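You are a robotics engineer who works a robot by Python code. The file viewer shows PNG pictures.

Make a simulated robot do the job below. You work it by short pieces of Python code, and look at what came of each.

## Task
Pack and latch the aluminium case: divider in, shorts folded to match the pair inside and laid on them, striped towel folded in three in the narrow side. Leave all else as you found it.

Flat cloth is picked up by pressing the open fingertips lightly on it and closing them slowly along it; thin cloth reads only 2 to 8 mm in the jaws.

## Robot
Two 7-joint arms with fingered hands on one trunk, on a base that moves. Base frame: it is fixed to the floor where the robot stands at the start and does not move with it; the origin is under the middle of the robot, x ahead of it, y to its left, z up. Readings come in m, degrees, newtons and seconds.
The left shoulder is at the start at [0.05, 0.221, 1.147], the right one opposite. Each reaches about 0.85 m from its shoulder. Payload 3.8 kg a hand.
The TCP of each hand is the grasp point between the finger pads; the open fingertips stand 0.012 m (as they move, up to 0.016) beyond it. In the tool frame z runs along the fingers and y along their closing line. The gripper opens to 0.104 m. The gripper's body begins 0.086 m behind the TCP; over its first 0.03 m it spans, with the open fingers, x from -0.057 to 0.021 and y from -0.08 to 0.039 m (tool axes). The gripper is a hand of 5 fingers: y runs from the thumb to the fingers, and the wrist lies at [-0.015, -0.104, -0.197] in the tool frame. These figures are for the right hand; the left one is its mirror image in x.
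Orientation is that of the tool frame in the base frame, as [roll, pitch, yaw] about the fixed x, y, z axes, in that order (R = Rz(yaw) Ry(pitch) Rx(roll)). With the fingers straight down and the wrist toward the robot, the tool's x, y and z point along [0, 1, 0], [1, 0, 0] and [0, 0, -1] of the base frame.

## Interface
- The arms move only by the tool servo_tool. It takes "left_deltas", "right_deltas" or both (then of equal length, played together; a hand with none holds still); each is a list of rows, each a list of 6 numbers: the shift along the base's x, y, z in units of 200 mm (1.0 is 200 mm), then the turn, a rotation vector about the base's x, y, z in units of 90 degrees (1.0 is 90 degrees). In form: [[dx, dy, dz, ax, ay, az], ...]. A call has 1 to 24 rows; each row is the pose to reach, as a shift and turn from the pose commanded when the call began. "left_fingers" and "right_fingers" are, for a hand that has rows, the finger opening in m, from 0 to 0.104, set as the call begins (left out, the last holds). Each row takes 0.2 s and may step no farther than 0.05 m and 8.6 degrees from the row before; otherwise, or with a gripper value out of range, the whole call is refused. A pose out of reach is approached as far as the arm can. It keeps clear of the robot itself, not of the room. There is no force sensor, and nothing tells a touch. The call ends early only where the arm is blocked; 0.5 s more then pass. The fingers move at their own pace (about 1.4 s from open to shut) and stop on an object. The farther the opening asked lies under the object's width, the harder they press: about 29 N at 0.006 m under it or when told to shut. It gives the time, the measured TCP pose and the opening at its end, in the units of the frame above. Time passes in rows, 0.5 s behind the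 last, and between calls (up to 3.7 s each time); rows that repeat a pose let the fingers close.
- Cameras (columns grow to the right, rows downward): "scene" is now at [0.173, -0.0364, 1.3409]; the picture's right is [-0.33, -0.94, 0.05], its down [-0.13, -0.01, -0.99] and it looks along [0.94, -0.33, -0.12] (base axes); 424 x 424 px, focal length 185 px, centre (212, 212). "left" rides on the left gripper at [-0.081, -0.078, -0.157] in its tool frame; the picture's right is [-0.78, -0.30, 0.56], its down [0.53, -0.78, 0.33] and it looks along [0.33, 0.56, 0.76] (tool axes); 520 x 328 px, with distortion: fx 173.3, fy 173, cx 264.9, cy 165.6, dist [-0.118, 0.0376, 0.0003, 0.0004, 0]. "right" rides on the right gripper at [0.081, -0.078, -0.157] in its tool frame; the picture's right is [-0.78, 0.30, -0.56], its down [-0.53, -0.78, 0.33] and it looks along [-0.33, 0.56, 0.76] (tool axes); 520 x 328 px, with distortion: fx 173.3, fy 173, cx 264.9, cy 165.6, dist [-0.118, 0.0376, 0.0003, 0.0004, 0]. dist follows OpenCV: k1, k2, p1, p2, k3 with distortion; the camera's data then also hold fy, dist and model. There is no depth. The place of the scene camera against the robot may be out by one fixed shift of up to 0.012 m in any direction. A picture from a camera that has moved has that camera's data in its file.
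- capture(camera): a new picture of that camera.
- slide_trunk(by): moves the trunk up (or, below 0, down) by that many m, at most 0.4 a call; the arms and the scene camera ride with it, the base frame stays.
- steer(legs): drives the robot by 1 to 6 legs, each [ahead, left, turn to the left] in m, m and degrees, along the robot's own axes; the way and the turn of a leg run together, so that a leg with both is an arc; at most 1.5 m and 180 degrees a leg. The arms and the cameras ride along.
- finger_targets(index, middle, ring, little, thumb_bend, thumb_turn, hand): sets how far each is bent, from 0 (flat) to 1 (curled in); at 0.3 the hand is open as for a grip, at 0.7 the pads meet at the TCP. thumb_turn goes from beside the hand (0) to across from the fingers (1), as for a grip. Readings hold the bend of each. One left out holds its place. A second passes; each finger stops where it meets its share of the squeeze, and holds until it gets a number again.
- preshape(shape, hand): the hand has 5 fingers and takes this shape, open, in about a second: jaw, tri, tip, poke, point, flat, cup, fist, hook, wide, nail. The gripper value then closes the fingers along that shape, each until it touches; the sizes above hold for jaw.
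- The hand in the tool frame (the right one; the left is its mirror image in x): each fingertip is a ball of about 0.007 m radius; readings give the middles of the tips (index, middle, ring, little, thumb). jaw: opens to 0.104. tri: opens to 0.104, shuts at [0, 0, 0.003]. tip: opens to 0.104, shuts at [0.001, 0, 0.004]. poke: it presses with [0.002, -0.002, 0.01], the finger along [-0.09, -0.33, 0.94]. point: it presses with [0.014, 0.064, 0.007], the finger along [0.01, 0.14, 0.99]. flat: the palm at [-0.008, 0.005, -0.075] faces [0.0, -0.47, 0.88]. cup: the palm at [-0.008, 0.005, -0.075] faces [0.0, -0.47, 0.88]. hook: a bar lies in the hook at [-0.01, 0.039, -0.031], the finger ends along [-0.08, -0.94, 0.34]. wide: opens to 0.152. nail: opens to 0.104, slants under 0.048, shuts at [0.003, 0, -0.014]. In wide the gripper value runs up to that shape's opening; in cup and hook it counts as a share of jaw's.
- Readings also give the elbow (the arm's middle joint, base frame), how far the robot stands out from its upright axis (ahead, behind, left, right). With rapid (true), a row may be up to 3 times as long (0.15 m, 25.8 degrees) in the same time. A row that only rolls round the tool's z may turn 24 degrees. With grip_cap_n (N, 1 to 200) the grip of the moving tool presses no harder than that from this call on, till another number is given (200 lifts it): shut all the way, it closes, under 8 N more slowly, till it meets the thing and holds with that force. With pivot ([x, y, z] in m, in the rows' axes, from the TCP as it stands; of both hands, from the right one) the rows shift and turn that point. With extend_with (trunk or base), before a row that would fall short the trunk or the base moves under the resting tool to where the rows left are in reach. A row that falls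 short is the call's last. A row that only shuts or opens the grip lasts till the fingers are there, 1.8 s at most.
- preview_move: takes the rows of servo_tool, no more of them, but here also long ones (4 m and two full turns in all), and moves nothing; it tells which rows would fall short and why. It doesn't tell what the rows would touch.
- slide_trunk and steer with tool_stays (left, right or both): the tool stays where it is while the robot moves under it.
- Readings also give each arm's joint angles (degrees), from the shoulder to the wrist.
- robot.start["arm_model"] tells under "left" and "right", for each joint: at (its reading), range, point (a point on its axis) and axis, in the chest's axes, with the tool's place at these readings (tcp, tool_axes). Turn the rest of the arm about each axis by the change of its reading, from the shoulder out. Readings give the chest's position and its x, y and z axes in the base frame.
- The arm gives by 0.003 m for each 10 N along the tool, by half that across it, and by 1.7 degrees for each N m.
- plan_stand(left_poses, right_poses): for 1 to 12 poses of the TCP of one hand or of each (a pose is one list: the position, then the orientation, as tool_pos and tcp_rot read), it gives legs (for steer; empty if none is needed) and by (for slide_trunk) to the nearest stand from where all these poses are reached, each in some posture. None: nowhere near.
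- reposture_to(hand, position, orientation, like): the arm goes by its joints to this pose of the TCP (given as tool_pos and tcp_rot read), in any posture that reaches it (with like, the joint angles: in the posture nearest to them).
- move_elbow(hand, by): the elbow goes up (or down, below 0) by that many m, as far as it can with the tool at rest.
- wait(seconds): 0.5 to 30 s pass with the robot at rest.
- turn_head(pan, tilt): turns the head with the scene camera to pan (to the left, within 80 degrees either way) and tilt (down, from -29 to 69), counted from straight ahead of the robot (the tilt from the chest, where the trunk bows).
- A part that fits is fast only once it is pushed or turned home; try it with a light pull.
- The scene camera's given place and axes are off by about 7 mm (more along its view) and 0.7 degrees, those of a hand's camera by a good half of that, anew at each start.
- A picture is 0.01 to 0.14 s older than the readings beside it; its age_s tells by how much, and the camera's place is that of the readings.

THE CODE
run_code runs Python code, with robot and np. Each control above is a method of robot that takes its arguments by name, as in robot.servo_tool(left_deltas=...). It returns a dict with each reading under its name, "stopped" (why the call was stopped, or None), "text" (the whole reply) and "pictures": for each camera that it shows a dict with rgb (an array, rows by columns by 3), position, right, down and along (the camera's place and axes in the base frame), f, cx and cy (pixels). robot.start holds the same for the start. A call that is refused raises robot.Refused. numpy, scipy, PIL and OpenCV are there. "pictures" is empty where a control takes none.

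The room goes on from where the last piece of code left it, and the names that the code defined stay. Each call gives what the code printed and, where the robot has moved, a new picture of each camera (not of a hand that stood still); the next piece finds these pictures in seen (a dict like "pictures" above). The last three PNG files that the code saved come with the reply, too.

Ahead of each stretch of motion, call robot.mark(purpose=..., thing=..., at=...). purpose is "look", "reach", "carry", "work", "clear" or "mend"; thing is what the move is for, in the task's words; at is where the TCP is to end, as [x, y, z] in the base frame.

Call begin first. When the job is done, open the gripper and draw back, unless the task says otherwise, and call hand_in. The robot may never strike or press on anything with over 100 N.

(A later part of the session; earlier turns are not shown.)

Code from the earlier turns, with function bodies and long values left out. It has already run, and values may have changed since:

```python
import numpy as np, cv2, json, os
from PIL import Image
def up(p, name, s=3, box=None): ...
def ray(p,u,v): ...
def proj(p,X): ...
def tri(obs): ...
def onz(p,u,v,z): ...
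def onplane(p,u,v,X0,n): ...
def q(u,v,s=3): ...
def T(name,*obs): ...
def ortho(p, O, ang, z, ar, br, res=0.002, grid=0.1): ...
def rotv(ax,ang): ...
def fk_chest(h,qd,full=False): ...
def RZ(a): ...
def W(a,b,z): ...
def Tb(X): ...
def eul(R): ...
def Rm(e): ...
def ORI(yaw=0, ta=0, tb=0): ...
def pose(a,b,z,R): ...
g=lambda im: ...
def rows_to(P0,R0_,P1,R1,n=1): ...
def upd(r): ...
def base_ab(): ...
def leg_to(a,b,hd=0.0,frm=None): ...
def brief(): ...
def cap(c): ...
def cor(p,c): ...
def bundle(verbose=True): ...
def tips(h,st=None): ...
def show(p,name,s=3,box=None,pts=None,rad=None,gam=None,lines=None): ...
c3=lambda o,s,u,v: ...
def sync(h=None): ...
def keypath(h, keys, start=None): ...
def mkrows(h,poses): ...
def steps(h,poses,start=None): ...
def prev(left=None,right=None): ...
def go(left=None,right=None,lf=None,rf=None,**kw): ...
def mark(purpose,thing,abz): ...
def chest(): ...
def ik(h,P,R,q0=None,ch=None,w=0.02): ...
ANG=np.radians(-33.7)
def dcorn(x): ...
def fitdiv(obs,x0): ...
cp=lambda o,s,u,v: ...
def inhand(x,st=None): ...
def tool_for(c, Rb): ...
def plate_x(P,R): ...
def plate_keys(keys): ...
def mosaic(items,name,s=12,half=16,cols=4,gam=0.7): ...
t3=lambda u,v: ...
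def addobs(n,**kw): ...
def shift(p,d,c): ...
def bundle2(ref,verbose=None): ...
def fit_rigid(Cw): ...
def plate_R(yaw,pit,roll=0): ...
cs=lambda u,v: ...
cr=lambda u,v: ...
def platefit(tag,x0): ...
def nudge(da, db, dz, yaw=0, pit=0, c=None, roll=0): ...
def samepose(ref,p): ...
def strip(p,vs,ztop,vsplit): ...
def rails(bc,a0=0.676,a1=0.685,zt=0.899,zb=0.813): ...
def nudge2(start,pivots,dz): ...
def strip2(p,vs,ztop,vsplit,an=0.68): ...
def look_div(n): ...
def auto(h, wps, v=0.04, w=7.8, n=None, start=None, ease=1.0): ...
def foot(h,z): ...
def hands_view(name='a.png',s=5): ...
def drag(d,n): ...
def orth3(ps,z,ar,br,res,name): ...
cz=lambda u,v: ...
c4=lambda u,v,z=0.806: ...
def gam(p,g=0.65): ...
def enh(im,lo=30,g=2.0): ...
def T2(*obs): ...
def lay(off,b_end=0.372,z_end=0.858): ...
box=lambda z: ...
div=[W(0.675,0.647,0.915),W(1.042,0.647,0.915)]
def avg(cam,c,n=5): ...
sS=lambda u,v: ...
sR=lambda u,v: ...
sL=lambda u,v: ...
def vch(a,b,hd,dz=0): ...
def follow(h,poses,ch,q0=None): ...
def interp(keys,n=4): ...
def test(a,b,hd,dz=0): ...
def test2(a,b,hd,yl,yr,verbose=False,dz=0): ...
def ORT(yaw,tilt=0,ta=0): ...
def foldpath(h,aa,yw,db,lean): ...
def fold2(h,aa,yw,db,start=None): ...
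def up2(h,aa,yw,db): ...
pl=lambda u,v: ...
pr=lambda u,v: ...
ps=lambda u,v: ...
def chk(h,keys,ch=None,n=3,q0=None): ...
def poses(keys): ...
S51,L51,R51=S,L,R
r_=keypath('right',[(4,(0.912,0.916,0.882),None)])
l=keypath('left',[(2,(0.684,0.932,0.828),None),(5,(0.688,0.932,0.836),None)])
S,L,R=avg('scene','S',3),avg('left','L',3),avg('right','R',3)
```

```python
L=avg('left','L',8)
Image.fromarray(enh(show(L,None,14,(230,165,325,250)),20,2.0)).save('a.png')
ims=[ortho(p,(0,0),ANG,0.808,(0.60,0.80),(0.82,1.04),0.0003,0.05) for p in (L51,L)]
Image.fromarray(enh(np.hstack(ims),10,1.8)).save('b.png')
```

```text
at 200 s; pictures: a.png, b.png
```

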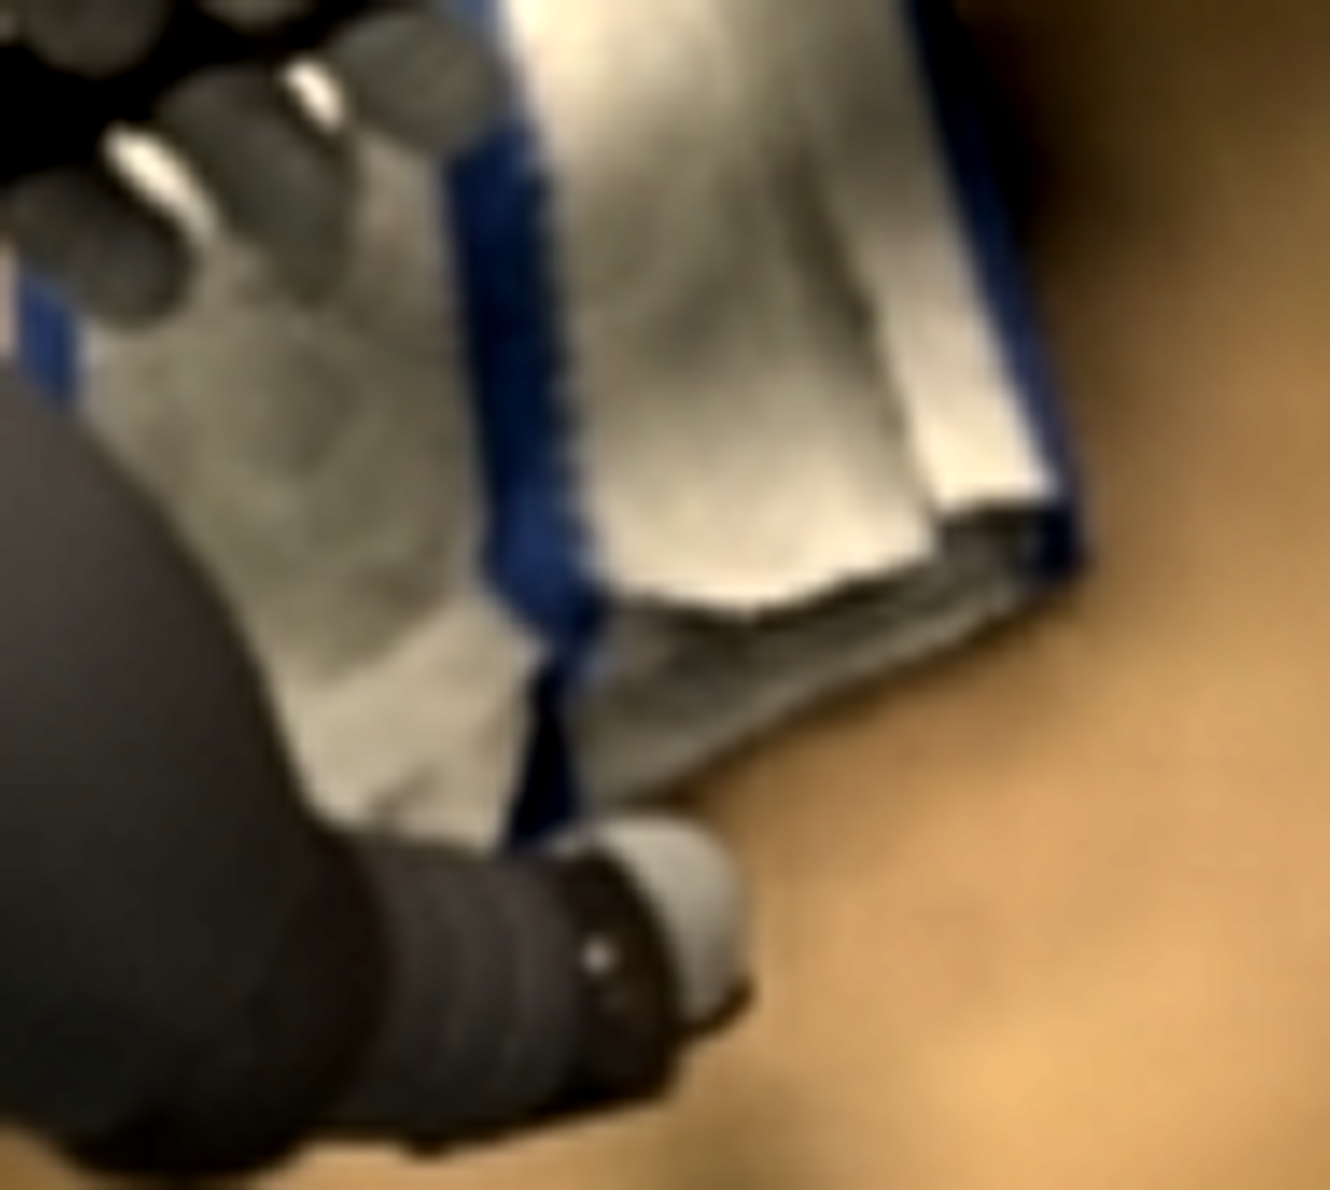

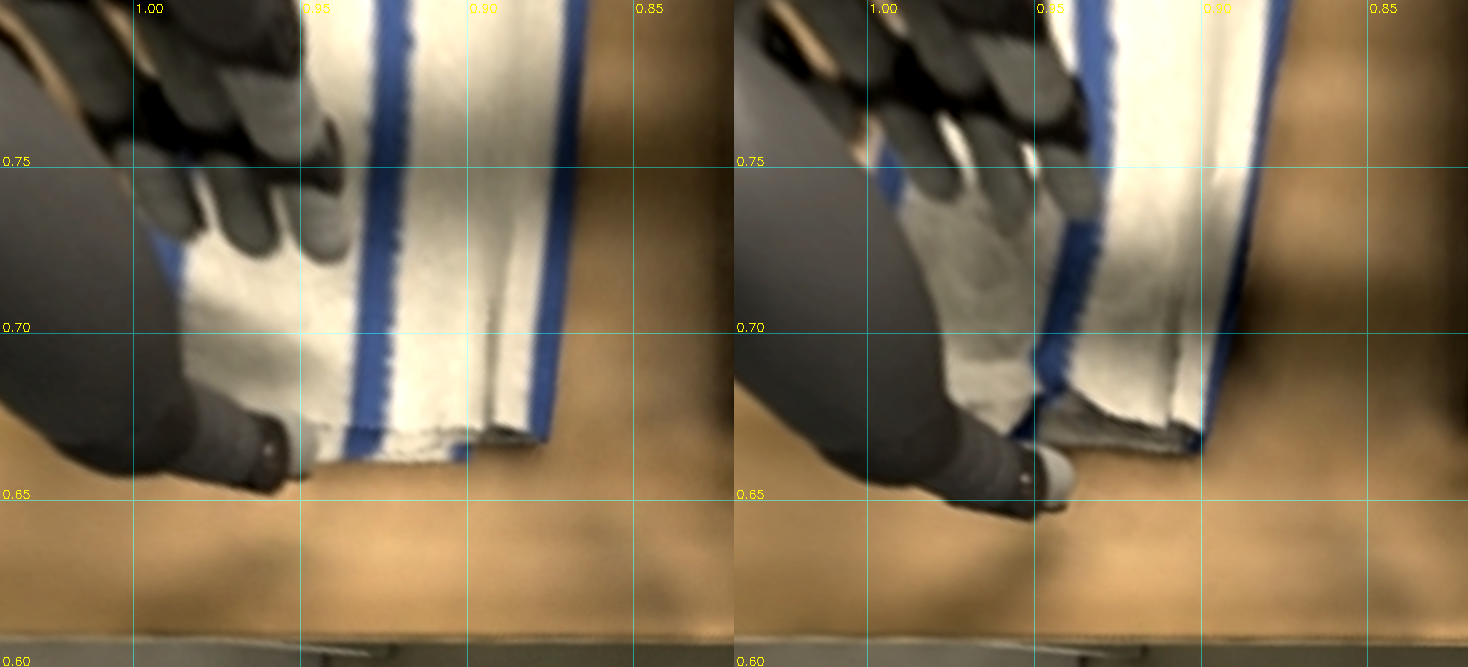

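```python
mark('mend','striped towel',(0.70,0.94,0.812))
l=keypath('left',[(2,(0.689,0.940,0.822),ORT(-3,-4)),(4,(0.689,0.940,0.8105),None)])
r_=keypath('right',[(4,(0.906,0.917,0.852),None)])
r=go(l,r_); print(Tb(tips('left')))
hands_view();
```

```text
left err mm [ 0.4 -0.2  4.2] deg [-0.1  0.1 -0.1] open 0.0584
right err mm [-0.6  0.8 -0.1] deg [ 0.3 -0.1  0.1] open 0.0001
[[0.7248 0.932  0.813 ]
 [0.726  0.948  0.8122]
 [0.7265 0.9651 0.8171]
 [0.7286 0.979  0.8298]
 [0.6524 0.9425 0.8092]]
at 201 s; pictures: scene, right, left, a.png
```

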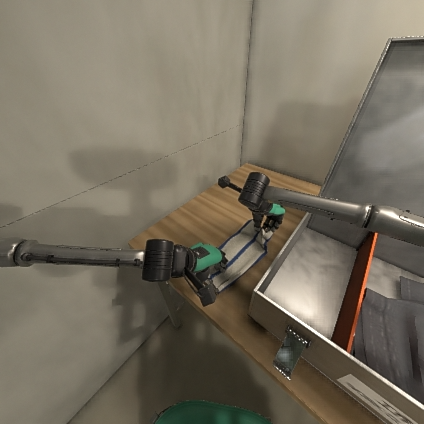

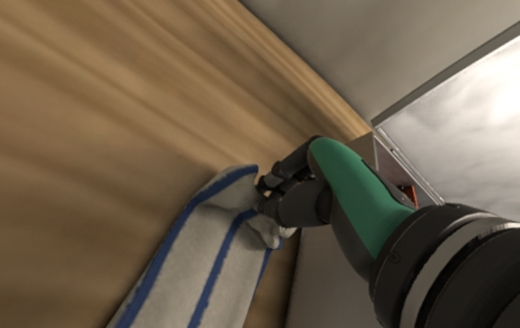

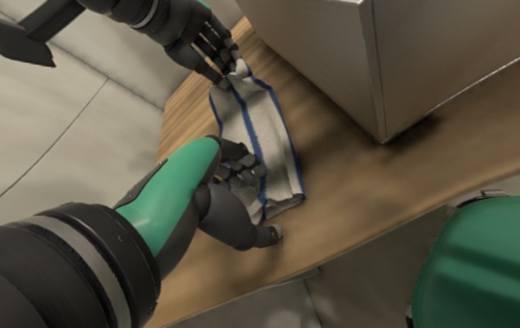

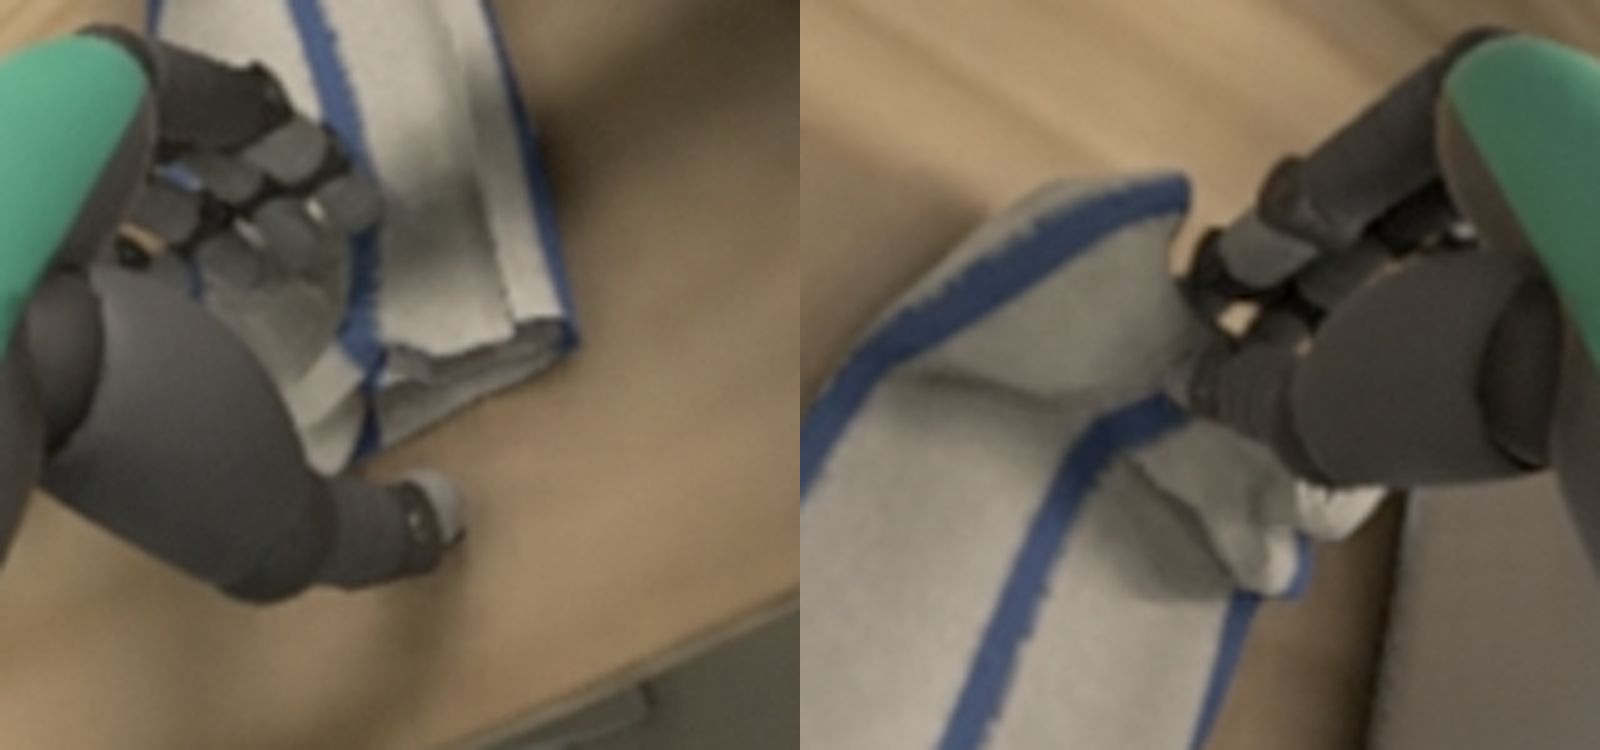

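```python
l=keypath('left',[(6,(0.706,0.939,0.8112),None),(8,(0.707,0.939,0.812),None)])
r=go(l,None,lf=0,grip_cap_n=7.9); print(Tb(tips('left')))
hands_view();
```

```text
left err mm [ 0.1 -0.5  2.1] deg [-0.1  0.1 -0.1] open 0.0229
[[0.7099 0.9316 0.8102]
 [0.7137 0.9482 0.8102]
 [0.7098 0.9661 0.8133]
 [0.7218 0.9813 0.8264]
 [0.6656 0.9408 0.8077]]
at 204 s; pictures: scene, left, a.png
```

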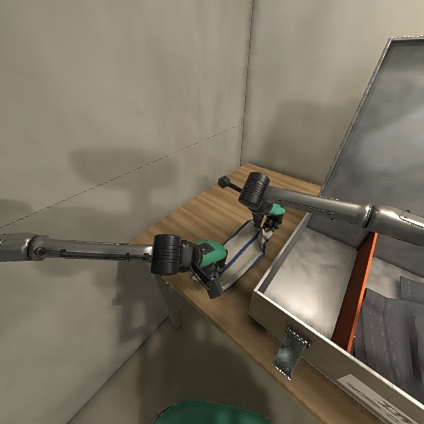

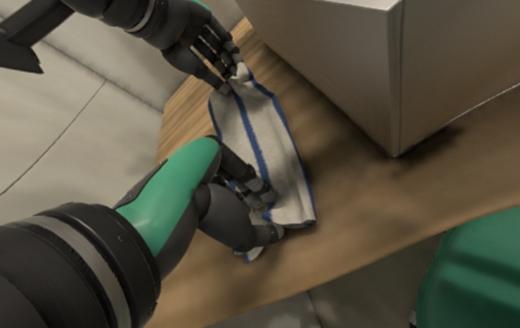

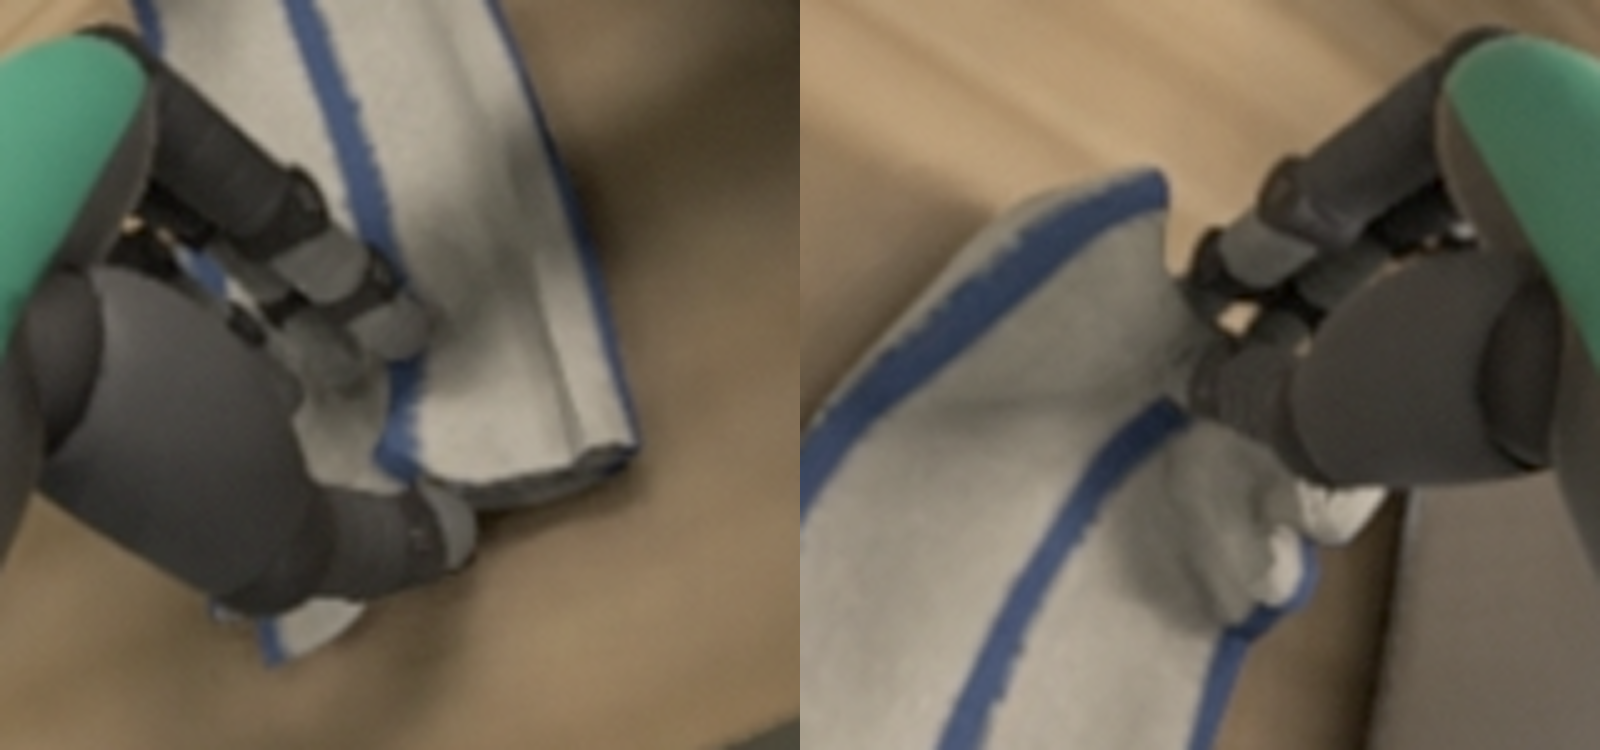

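```python
l=keypath('left',[(4,(0.708,0.939,0.8128),ORT(-3,-3))])
r=go(l,None,lf=0,grip_cap_n=20); print(Tb(tips('left')))
hands_view();
```

```text
left err mm [-0.7  0.1  1.6] deg [ 0.2 -0.1  0.1] open 0.0001
[[0.7034 0.9344 0.813 ]
 [0.7045 0.9482 0.8112]
 [0.7084 0.9671 0.8145]
 [0.7096 0.9823 0.8276]
 [0.6895 0.9395 0.8119]]
at 206 s; pictures: scene, left, a.png
```

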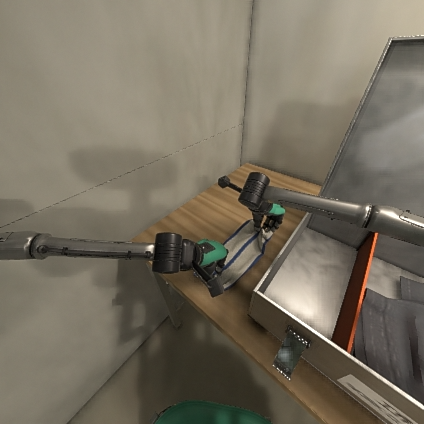

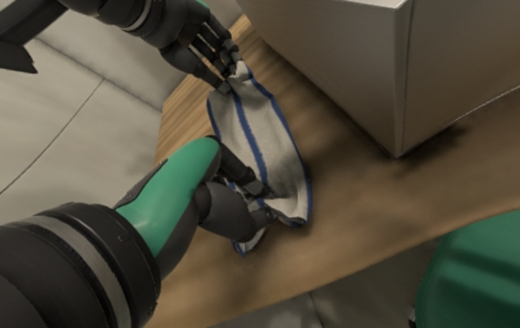

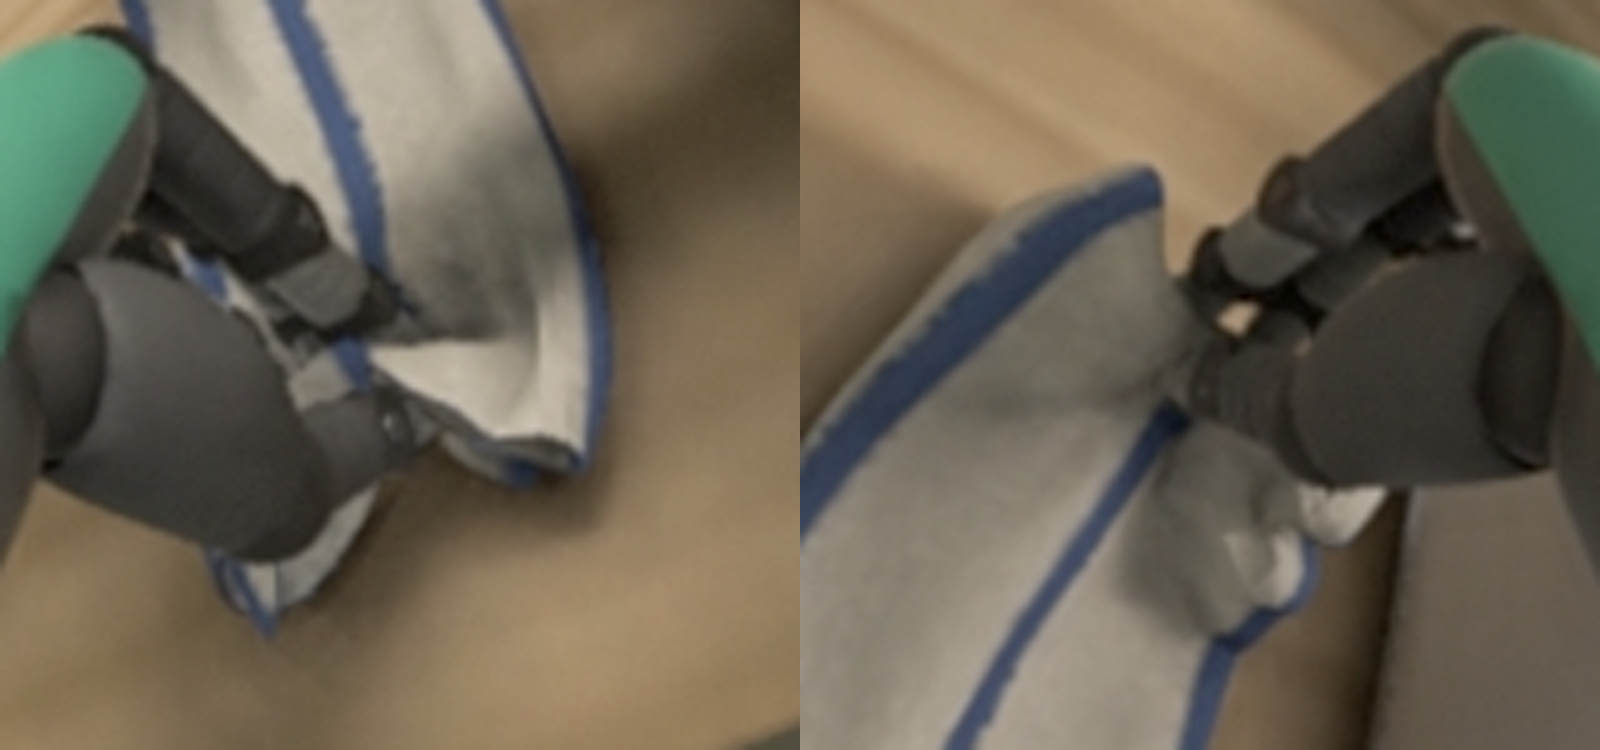

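```python
mark('carry','striped towel',(0.96,0.728,0.835))
l=keypath('left',[(3,(0.709,0.937,0.835),None),(7,(0.715,0.93,0.90),ORT(-3,0))])
r_=keypath('right',[(3,(0.912,0.917,0.858),None),(7,(0.921,0.915,0.90),ORT(-3,0))])
r=go(l,r_); print(Tb(tips('left')),Tb(tips('right')))
S,L,R=avg('scene','S',3),avg('left','L',3),avg('right','R',3)
Image.fromarray(np.hstack([show(L,None,5,(190,50,350,280),gam=0.7),show(R,None,5,(120,98,330,328),gam=0.7)])).save('a.png')
show(S,'s.png',9,(180,170,320,310),gam=0.7)
```

```text
left err mm [-0.3 -0.6  0.3] deg [ 0.1 -0.2  0.1] open 0.0001
right err mm [ 1.3 -0.4 -1.2] deg [0.1 0.3 0.1] open 0.0001
[[0.7118 0.9246 0.8986]
 [0.7118 0.9385 0.8972]
 [0.7158 0.9574 0.9003]
 [0.7177 0.9726 0.9134]
 [0.6968 0.9297 0.8987]] [[0.9301 0.9235 0.8946]
 [0.9253 0.9038 0.8936]
 [0.9217 0.8862 0.8983]
 [0.9223 0.8719 0.9102]
 [0.9152 0.9154 0.8955]]
at 208 s; pictures: scene, right, left, a.png, s.png
```

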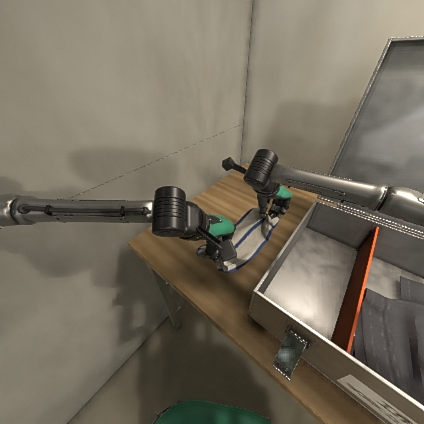

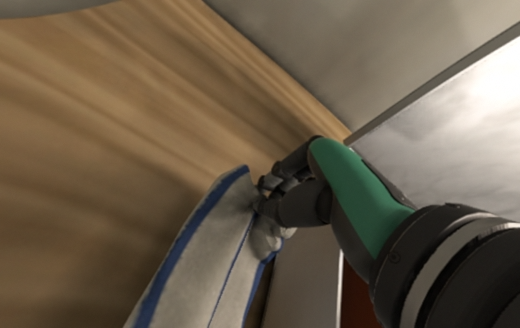

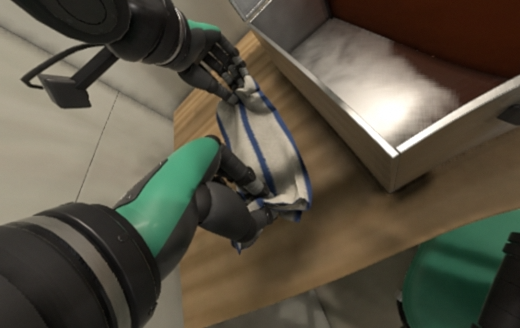

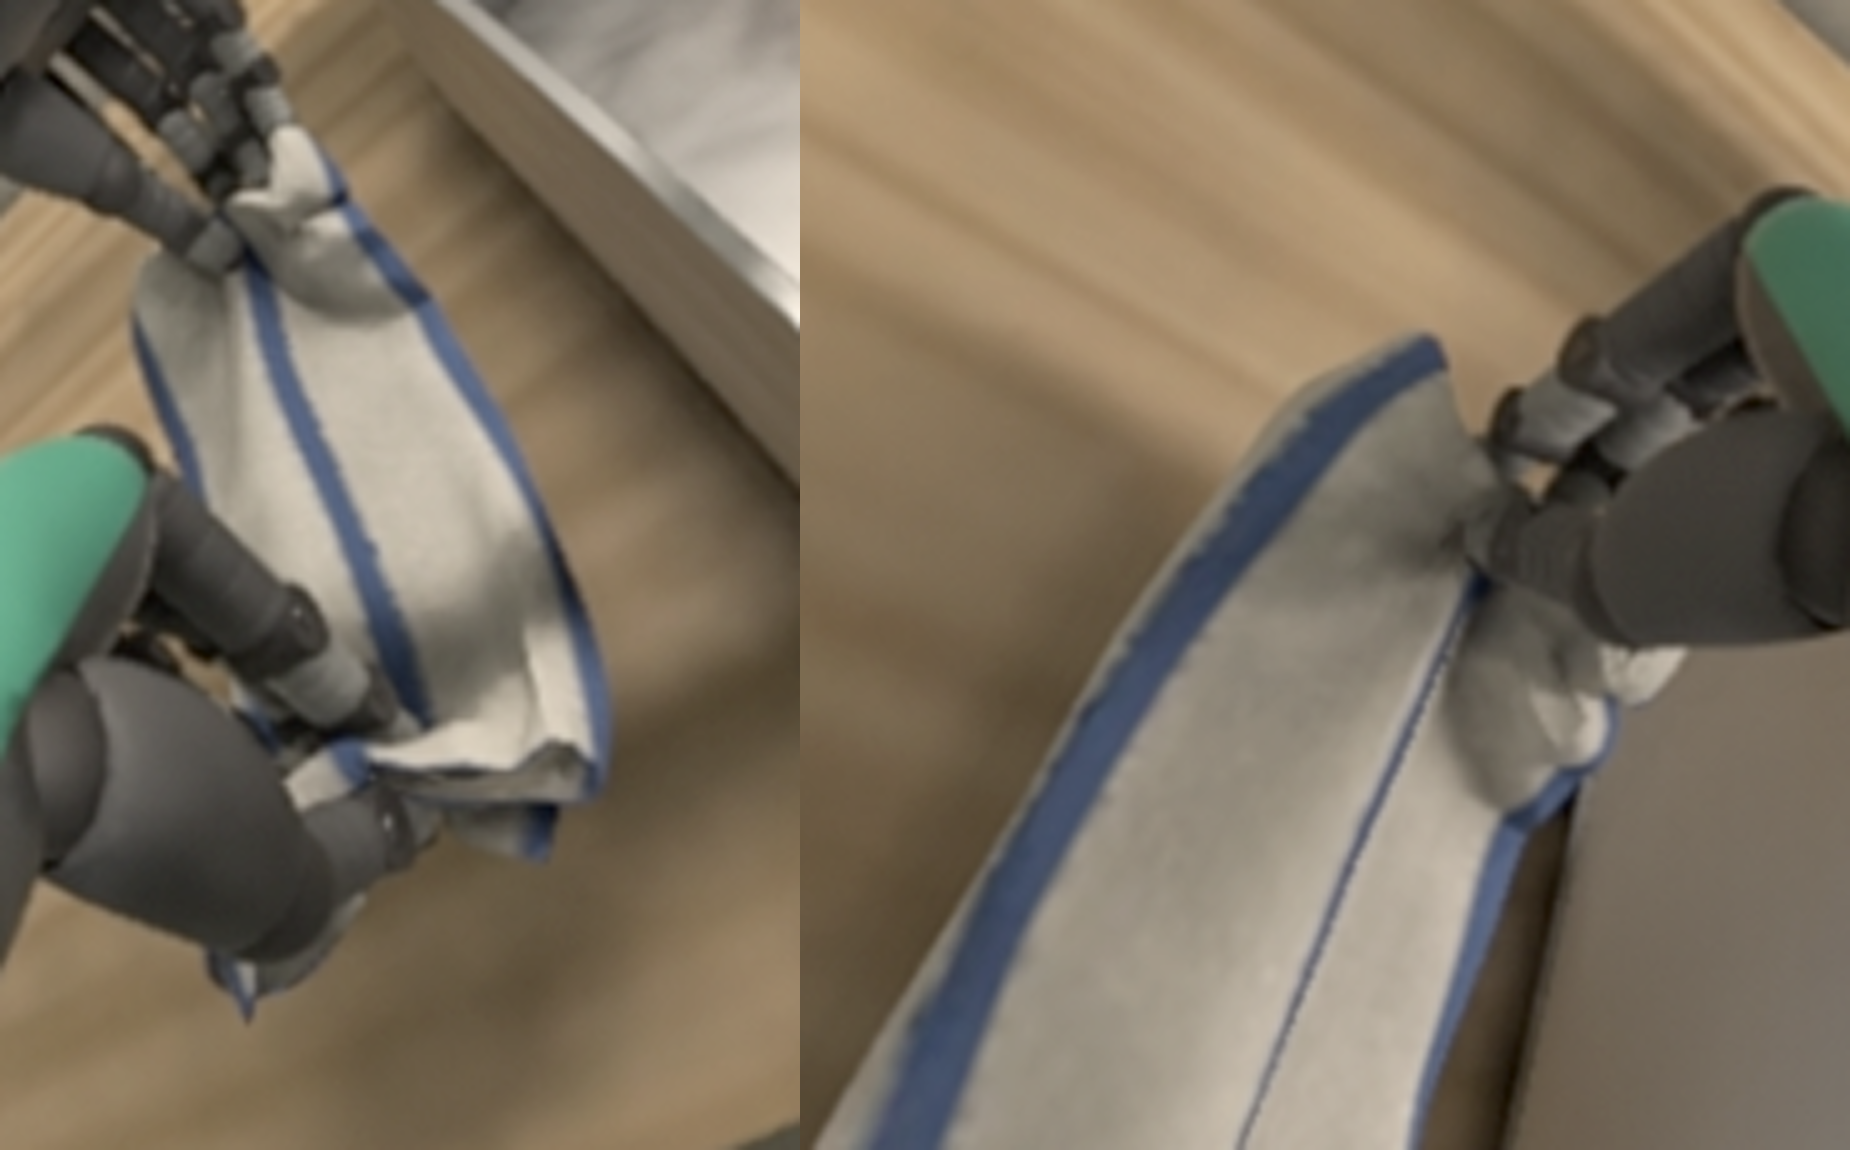

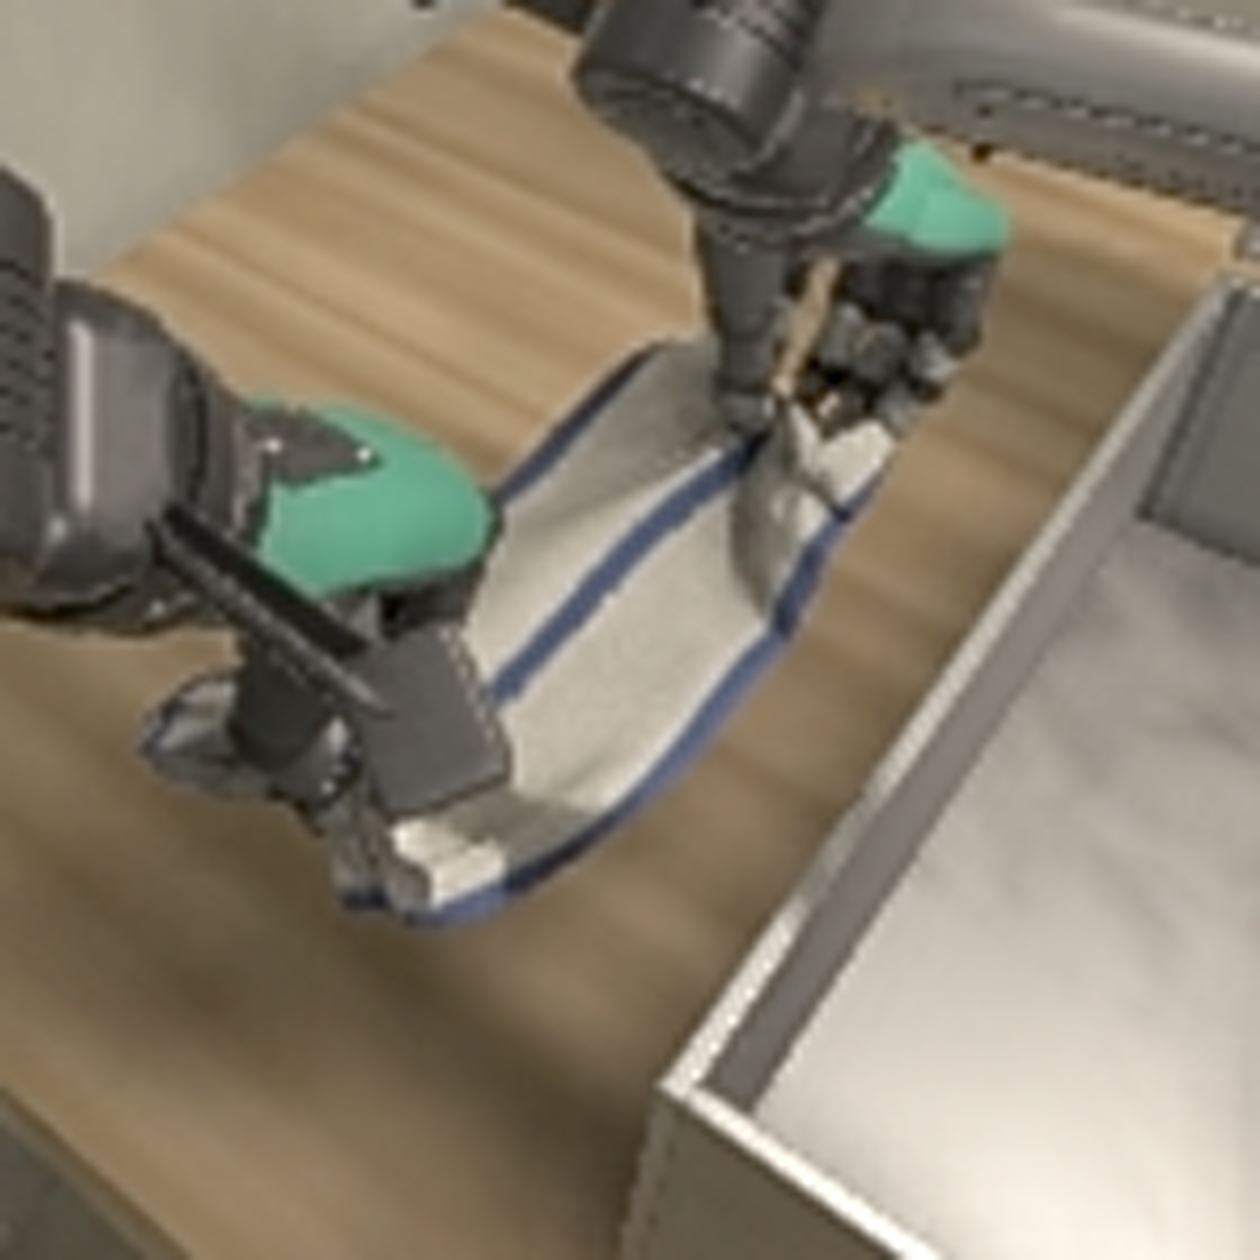

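```python
l=auto('left',[((0.728,0.905,0.975),None),((0.748,0.82,1.0),None),((0.759,0.735,0.975),ORT(0,3))],v=0.034)
r_=auto('right',[((0.934,0.894,0.975),None),((0.954,0.814,1.0),None),((0.965,0.733,0.975),ORT(0,0))],n=len(l))
rr=prev(l,r_)
if 'every row is in reach' in rr['text']:
    r=go(l,r_); brief()
    S,L,R=avg('scene','S',3),avg('left','L',3),avg('right','R',3)
    fl=[W(0.675,0.652,0.813),W(1.042,0.652,0.813),W(1.042,0.805,0.813),W(0.675,0.805,0.813),W(0.675,0.652,0.813)]
    Image.fromarray(np.hstack([show(L,None,3,(160,0,460,328),gam=0.7,lines=[box(0.923),div,fl]),show(R,None,3,(60,0,360,328),gam=0.7,lines=[box(0.923),div,fl])])).save('a.png')
    show(S,'s.png',6,(220,150,424,360),gam=0.7)
```

```text
left steps (np.float64(0.033), np.float64(1.98))
right steps (np.float64(0.0318), np.float64(1.41))
every row is in reach
left err mm [-1.3 -0.2 -1.1] deg [ 0.2 -0.2 -0. ] open 0.0001
right err mm [-0.4  1.6 -1. ] deg [-0.3  0.  -0.2] open 0.0001
t 210.6 stopped None base [ 0.351  0.658 32.   ] chest [0.3605 0.6664 1.1513] trunk [-0.224, 0.232]
left [0.7577 0.7348 0.9739] y [ 0.999  0.    -0.049] z [-0.049  0.003 -0.999] open 0.0001 q [108.4, 8.9, -92.5, 109.4, 66.5, -74.4, 73.7] elb [0.52 1.04 1.2 ]
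right [0.9646 0.7346 0.974 ] y [ 1.    -0.003 -0.   ] z [-0.    -0.005 -1.   ] open 0.0001 q [98.3, 57.6, -86.1, 108.0, -125.4, 88.8, -98.4] elb [0.79 0.4  1.15]
at 211 s; pictures: scene, right, left, a.png, s.png
```

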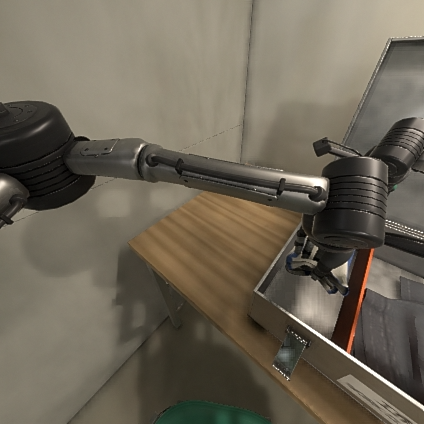

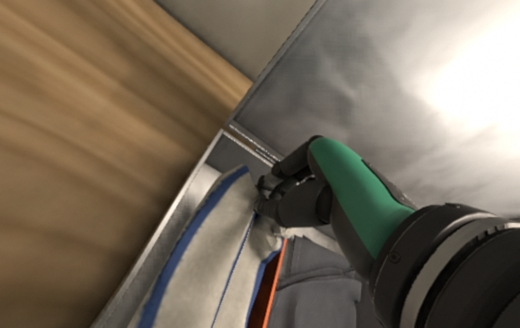

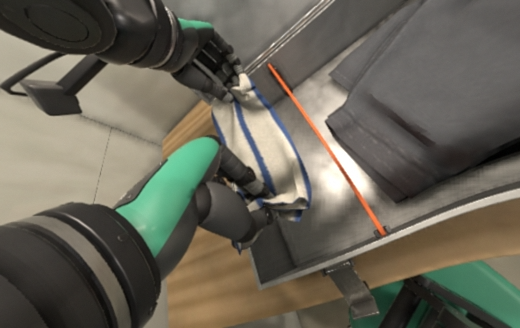

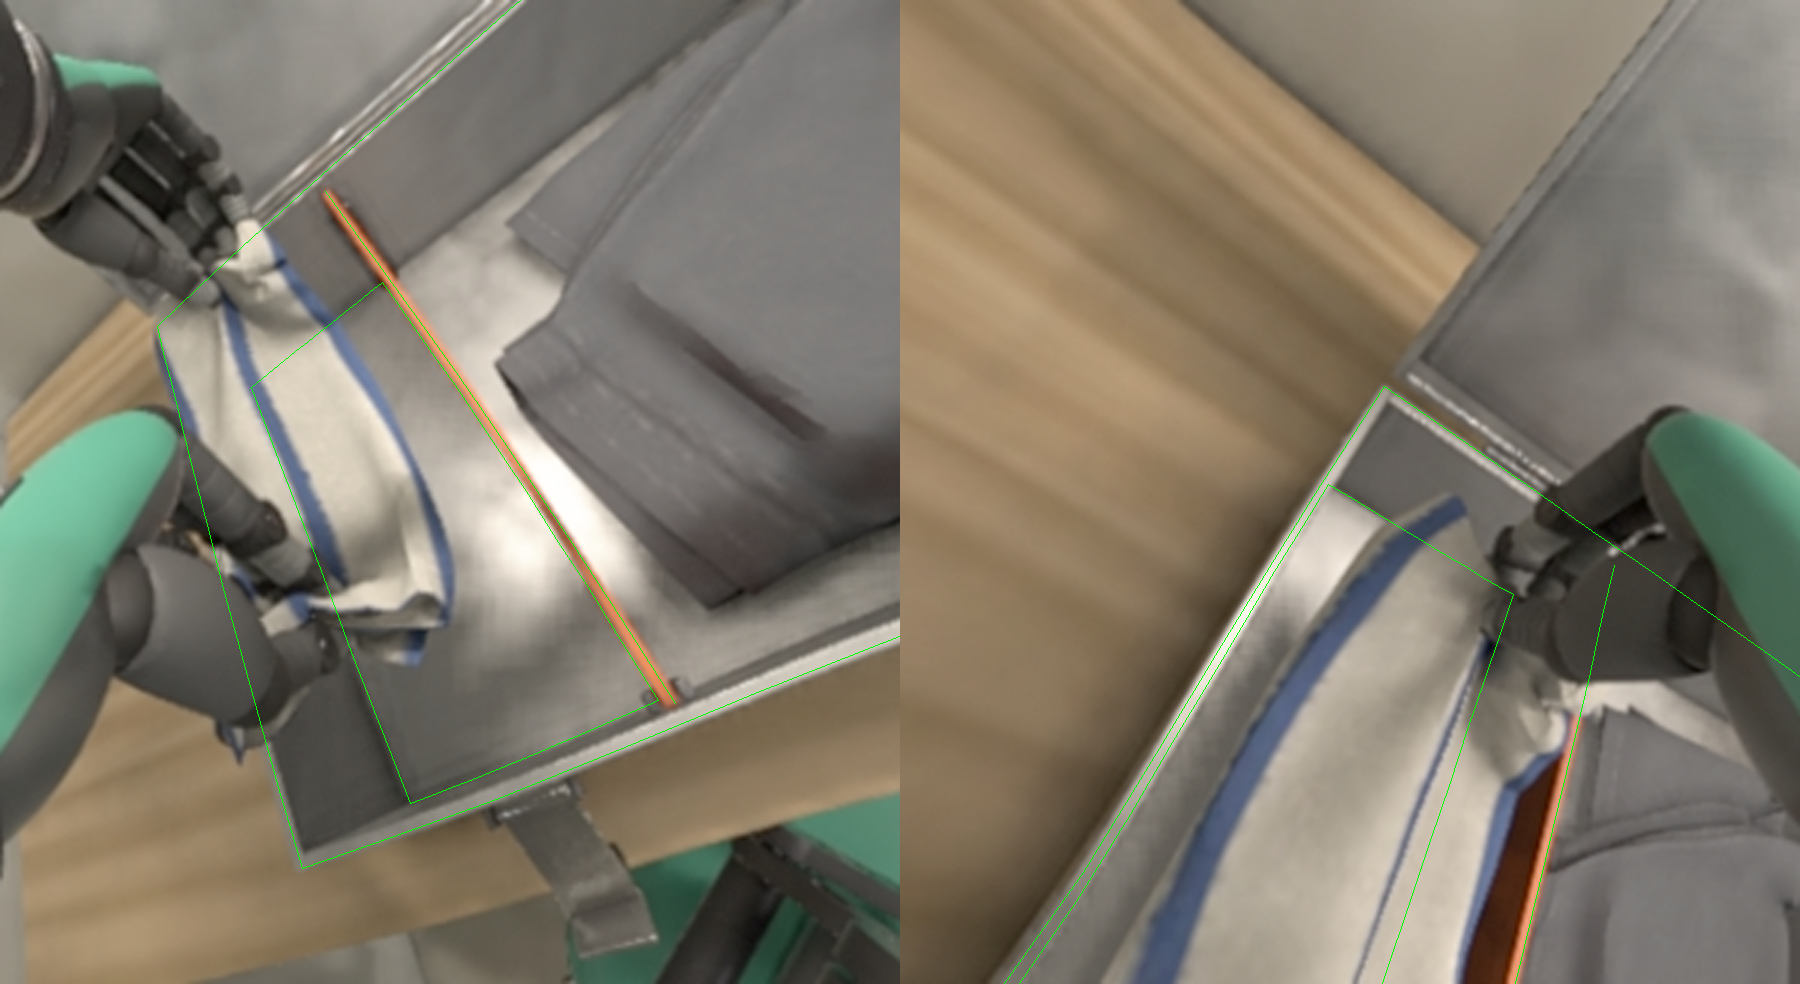

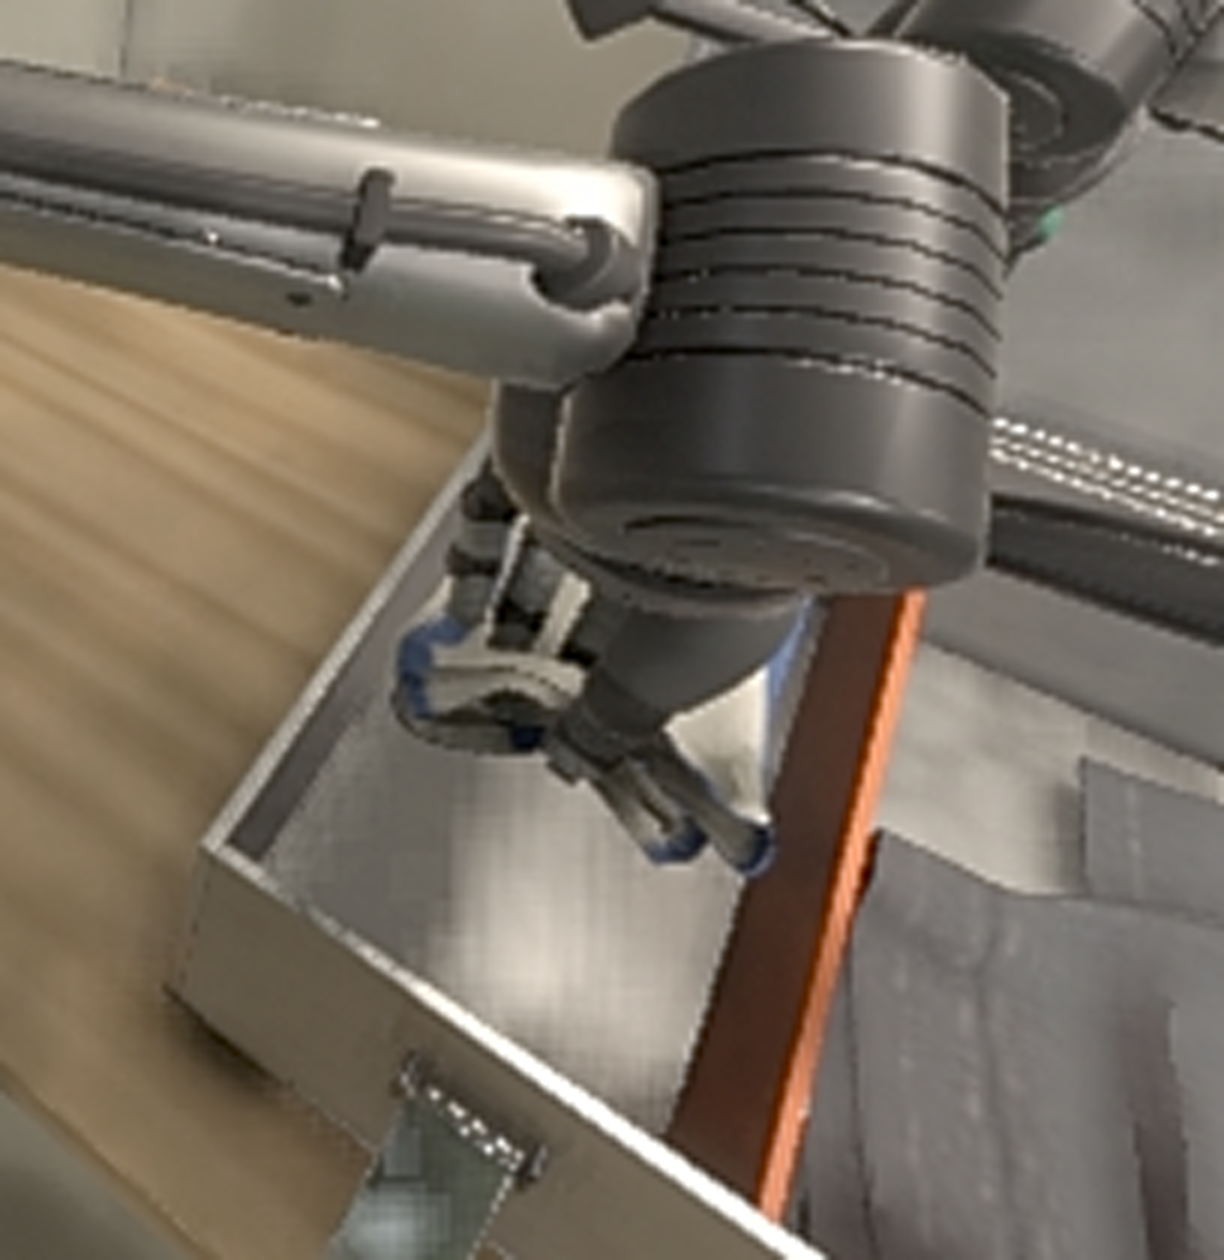

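```python
l=keypath('left',[(4,(0.759,0.724,0.885),ORT(0,5)),(7,(0.759,0.726,0.850),None),(10,(0.759,0.737,0.830),None)])
r_=keypath('right',[(4,(0.965,0.724,0.885),None),(7,(0.966,0.725,0.850),None),(10,(0.967,0.734,0.830),None)])
rr=prev(l,r_)
if 'every row is in reach' in rr['text']:
    r=go(l,r_); brief()
    S,L,R=avg('scene','S',3),avg('left','L',3),avg('right','R',3)
    Image.fromarray(np.hstack([show(L,None,4,(170,40,380,290),gam=0.6),show(R,None,4,(90,78,340,328),gam=0.6)])).save('a.png')
```

```text
left steps (np.float64(0.0267), np.float64(0.67))
right steps (np.float64(0.0266), np.float64(0.0))
every row is in reach
left err mm [ 0.4 -2.7  0.5] deg [ 0.1 -0.4 -0. ] open 0.0001
right err mm [0.1 0.1 0.6] deg [-0.  -0.2 -0.2] open 0.0001
t 213.8 stopped None base [ 0.351  0.658 32.   ] chest [0.3611 0.6654 1.1528] trunk [-0.224, 0.232]
left [0.7594 0.7343 0.8305] y [ 0.997  0.    -0.08 ] z [-0.08   0.002 -0.997] open 0.0001 q [96.4, 5.6, -106.8, 104.4, 50.7, -64.8, 79.8] elb [0.52 1.03 1.13]
right [0.9671 0.7341 0.8306] y [ 1.    -0.003  0.003] z [ 0.003 -0.    -1.   ] open 0.0001 q [84.5, 55.5, -93.2, 103.8, -139.3, 75.5, -89.1] elb [0.78 0.41 1.1 ]
at 214 s; pictures: scene, right, left, a.png
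```

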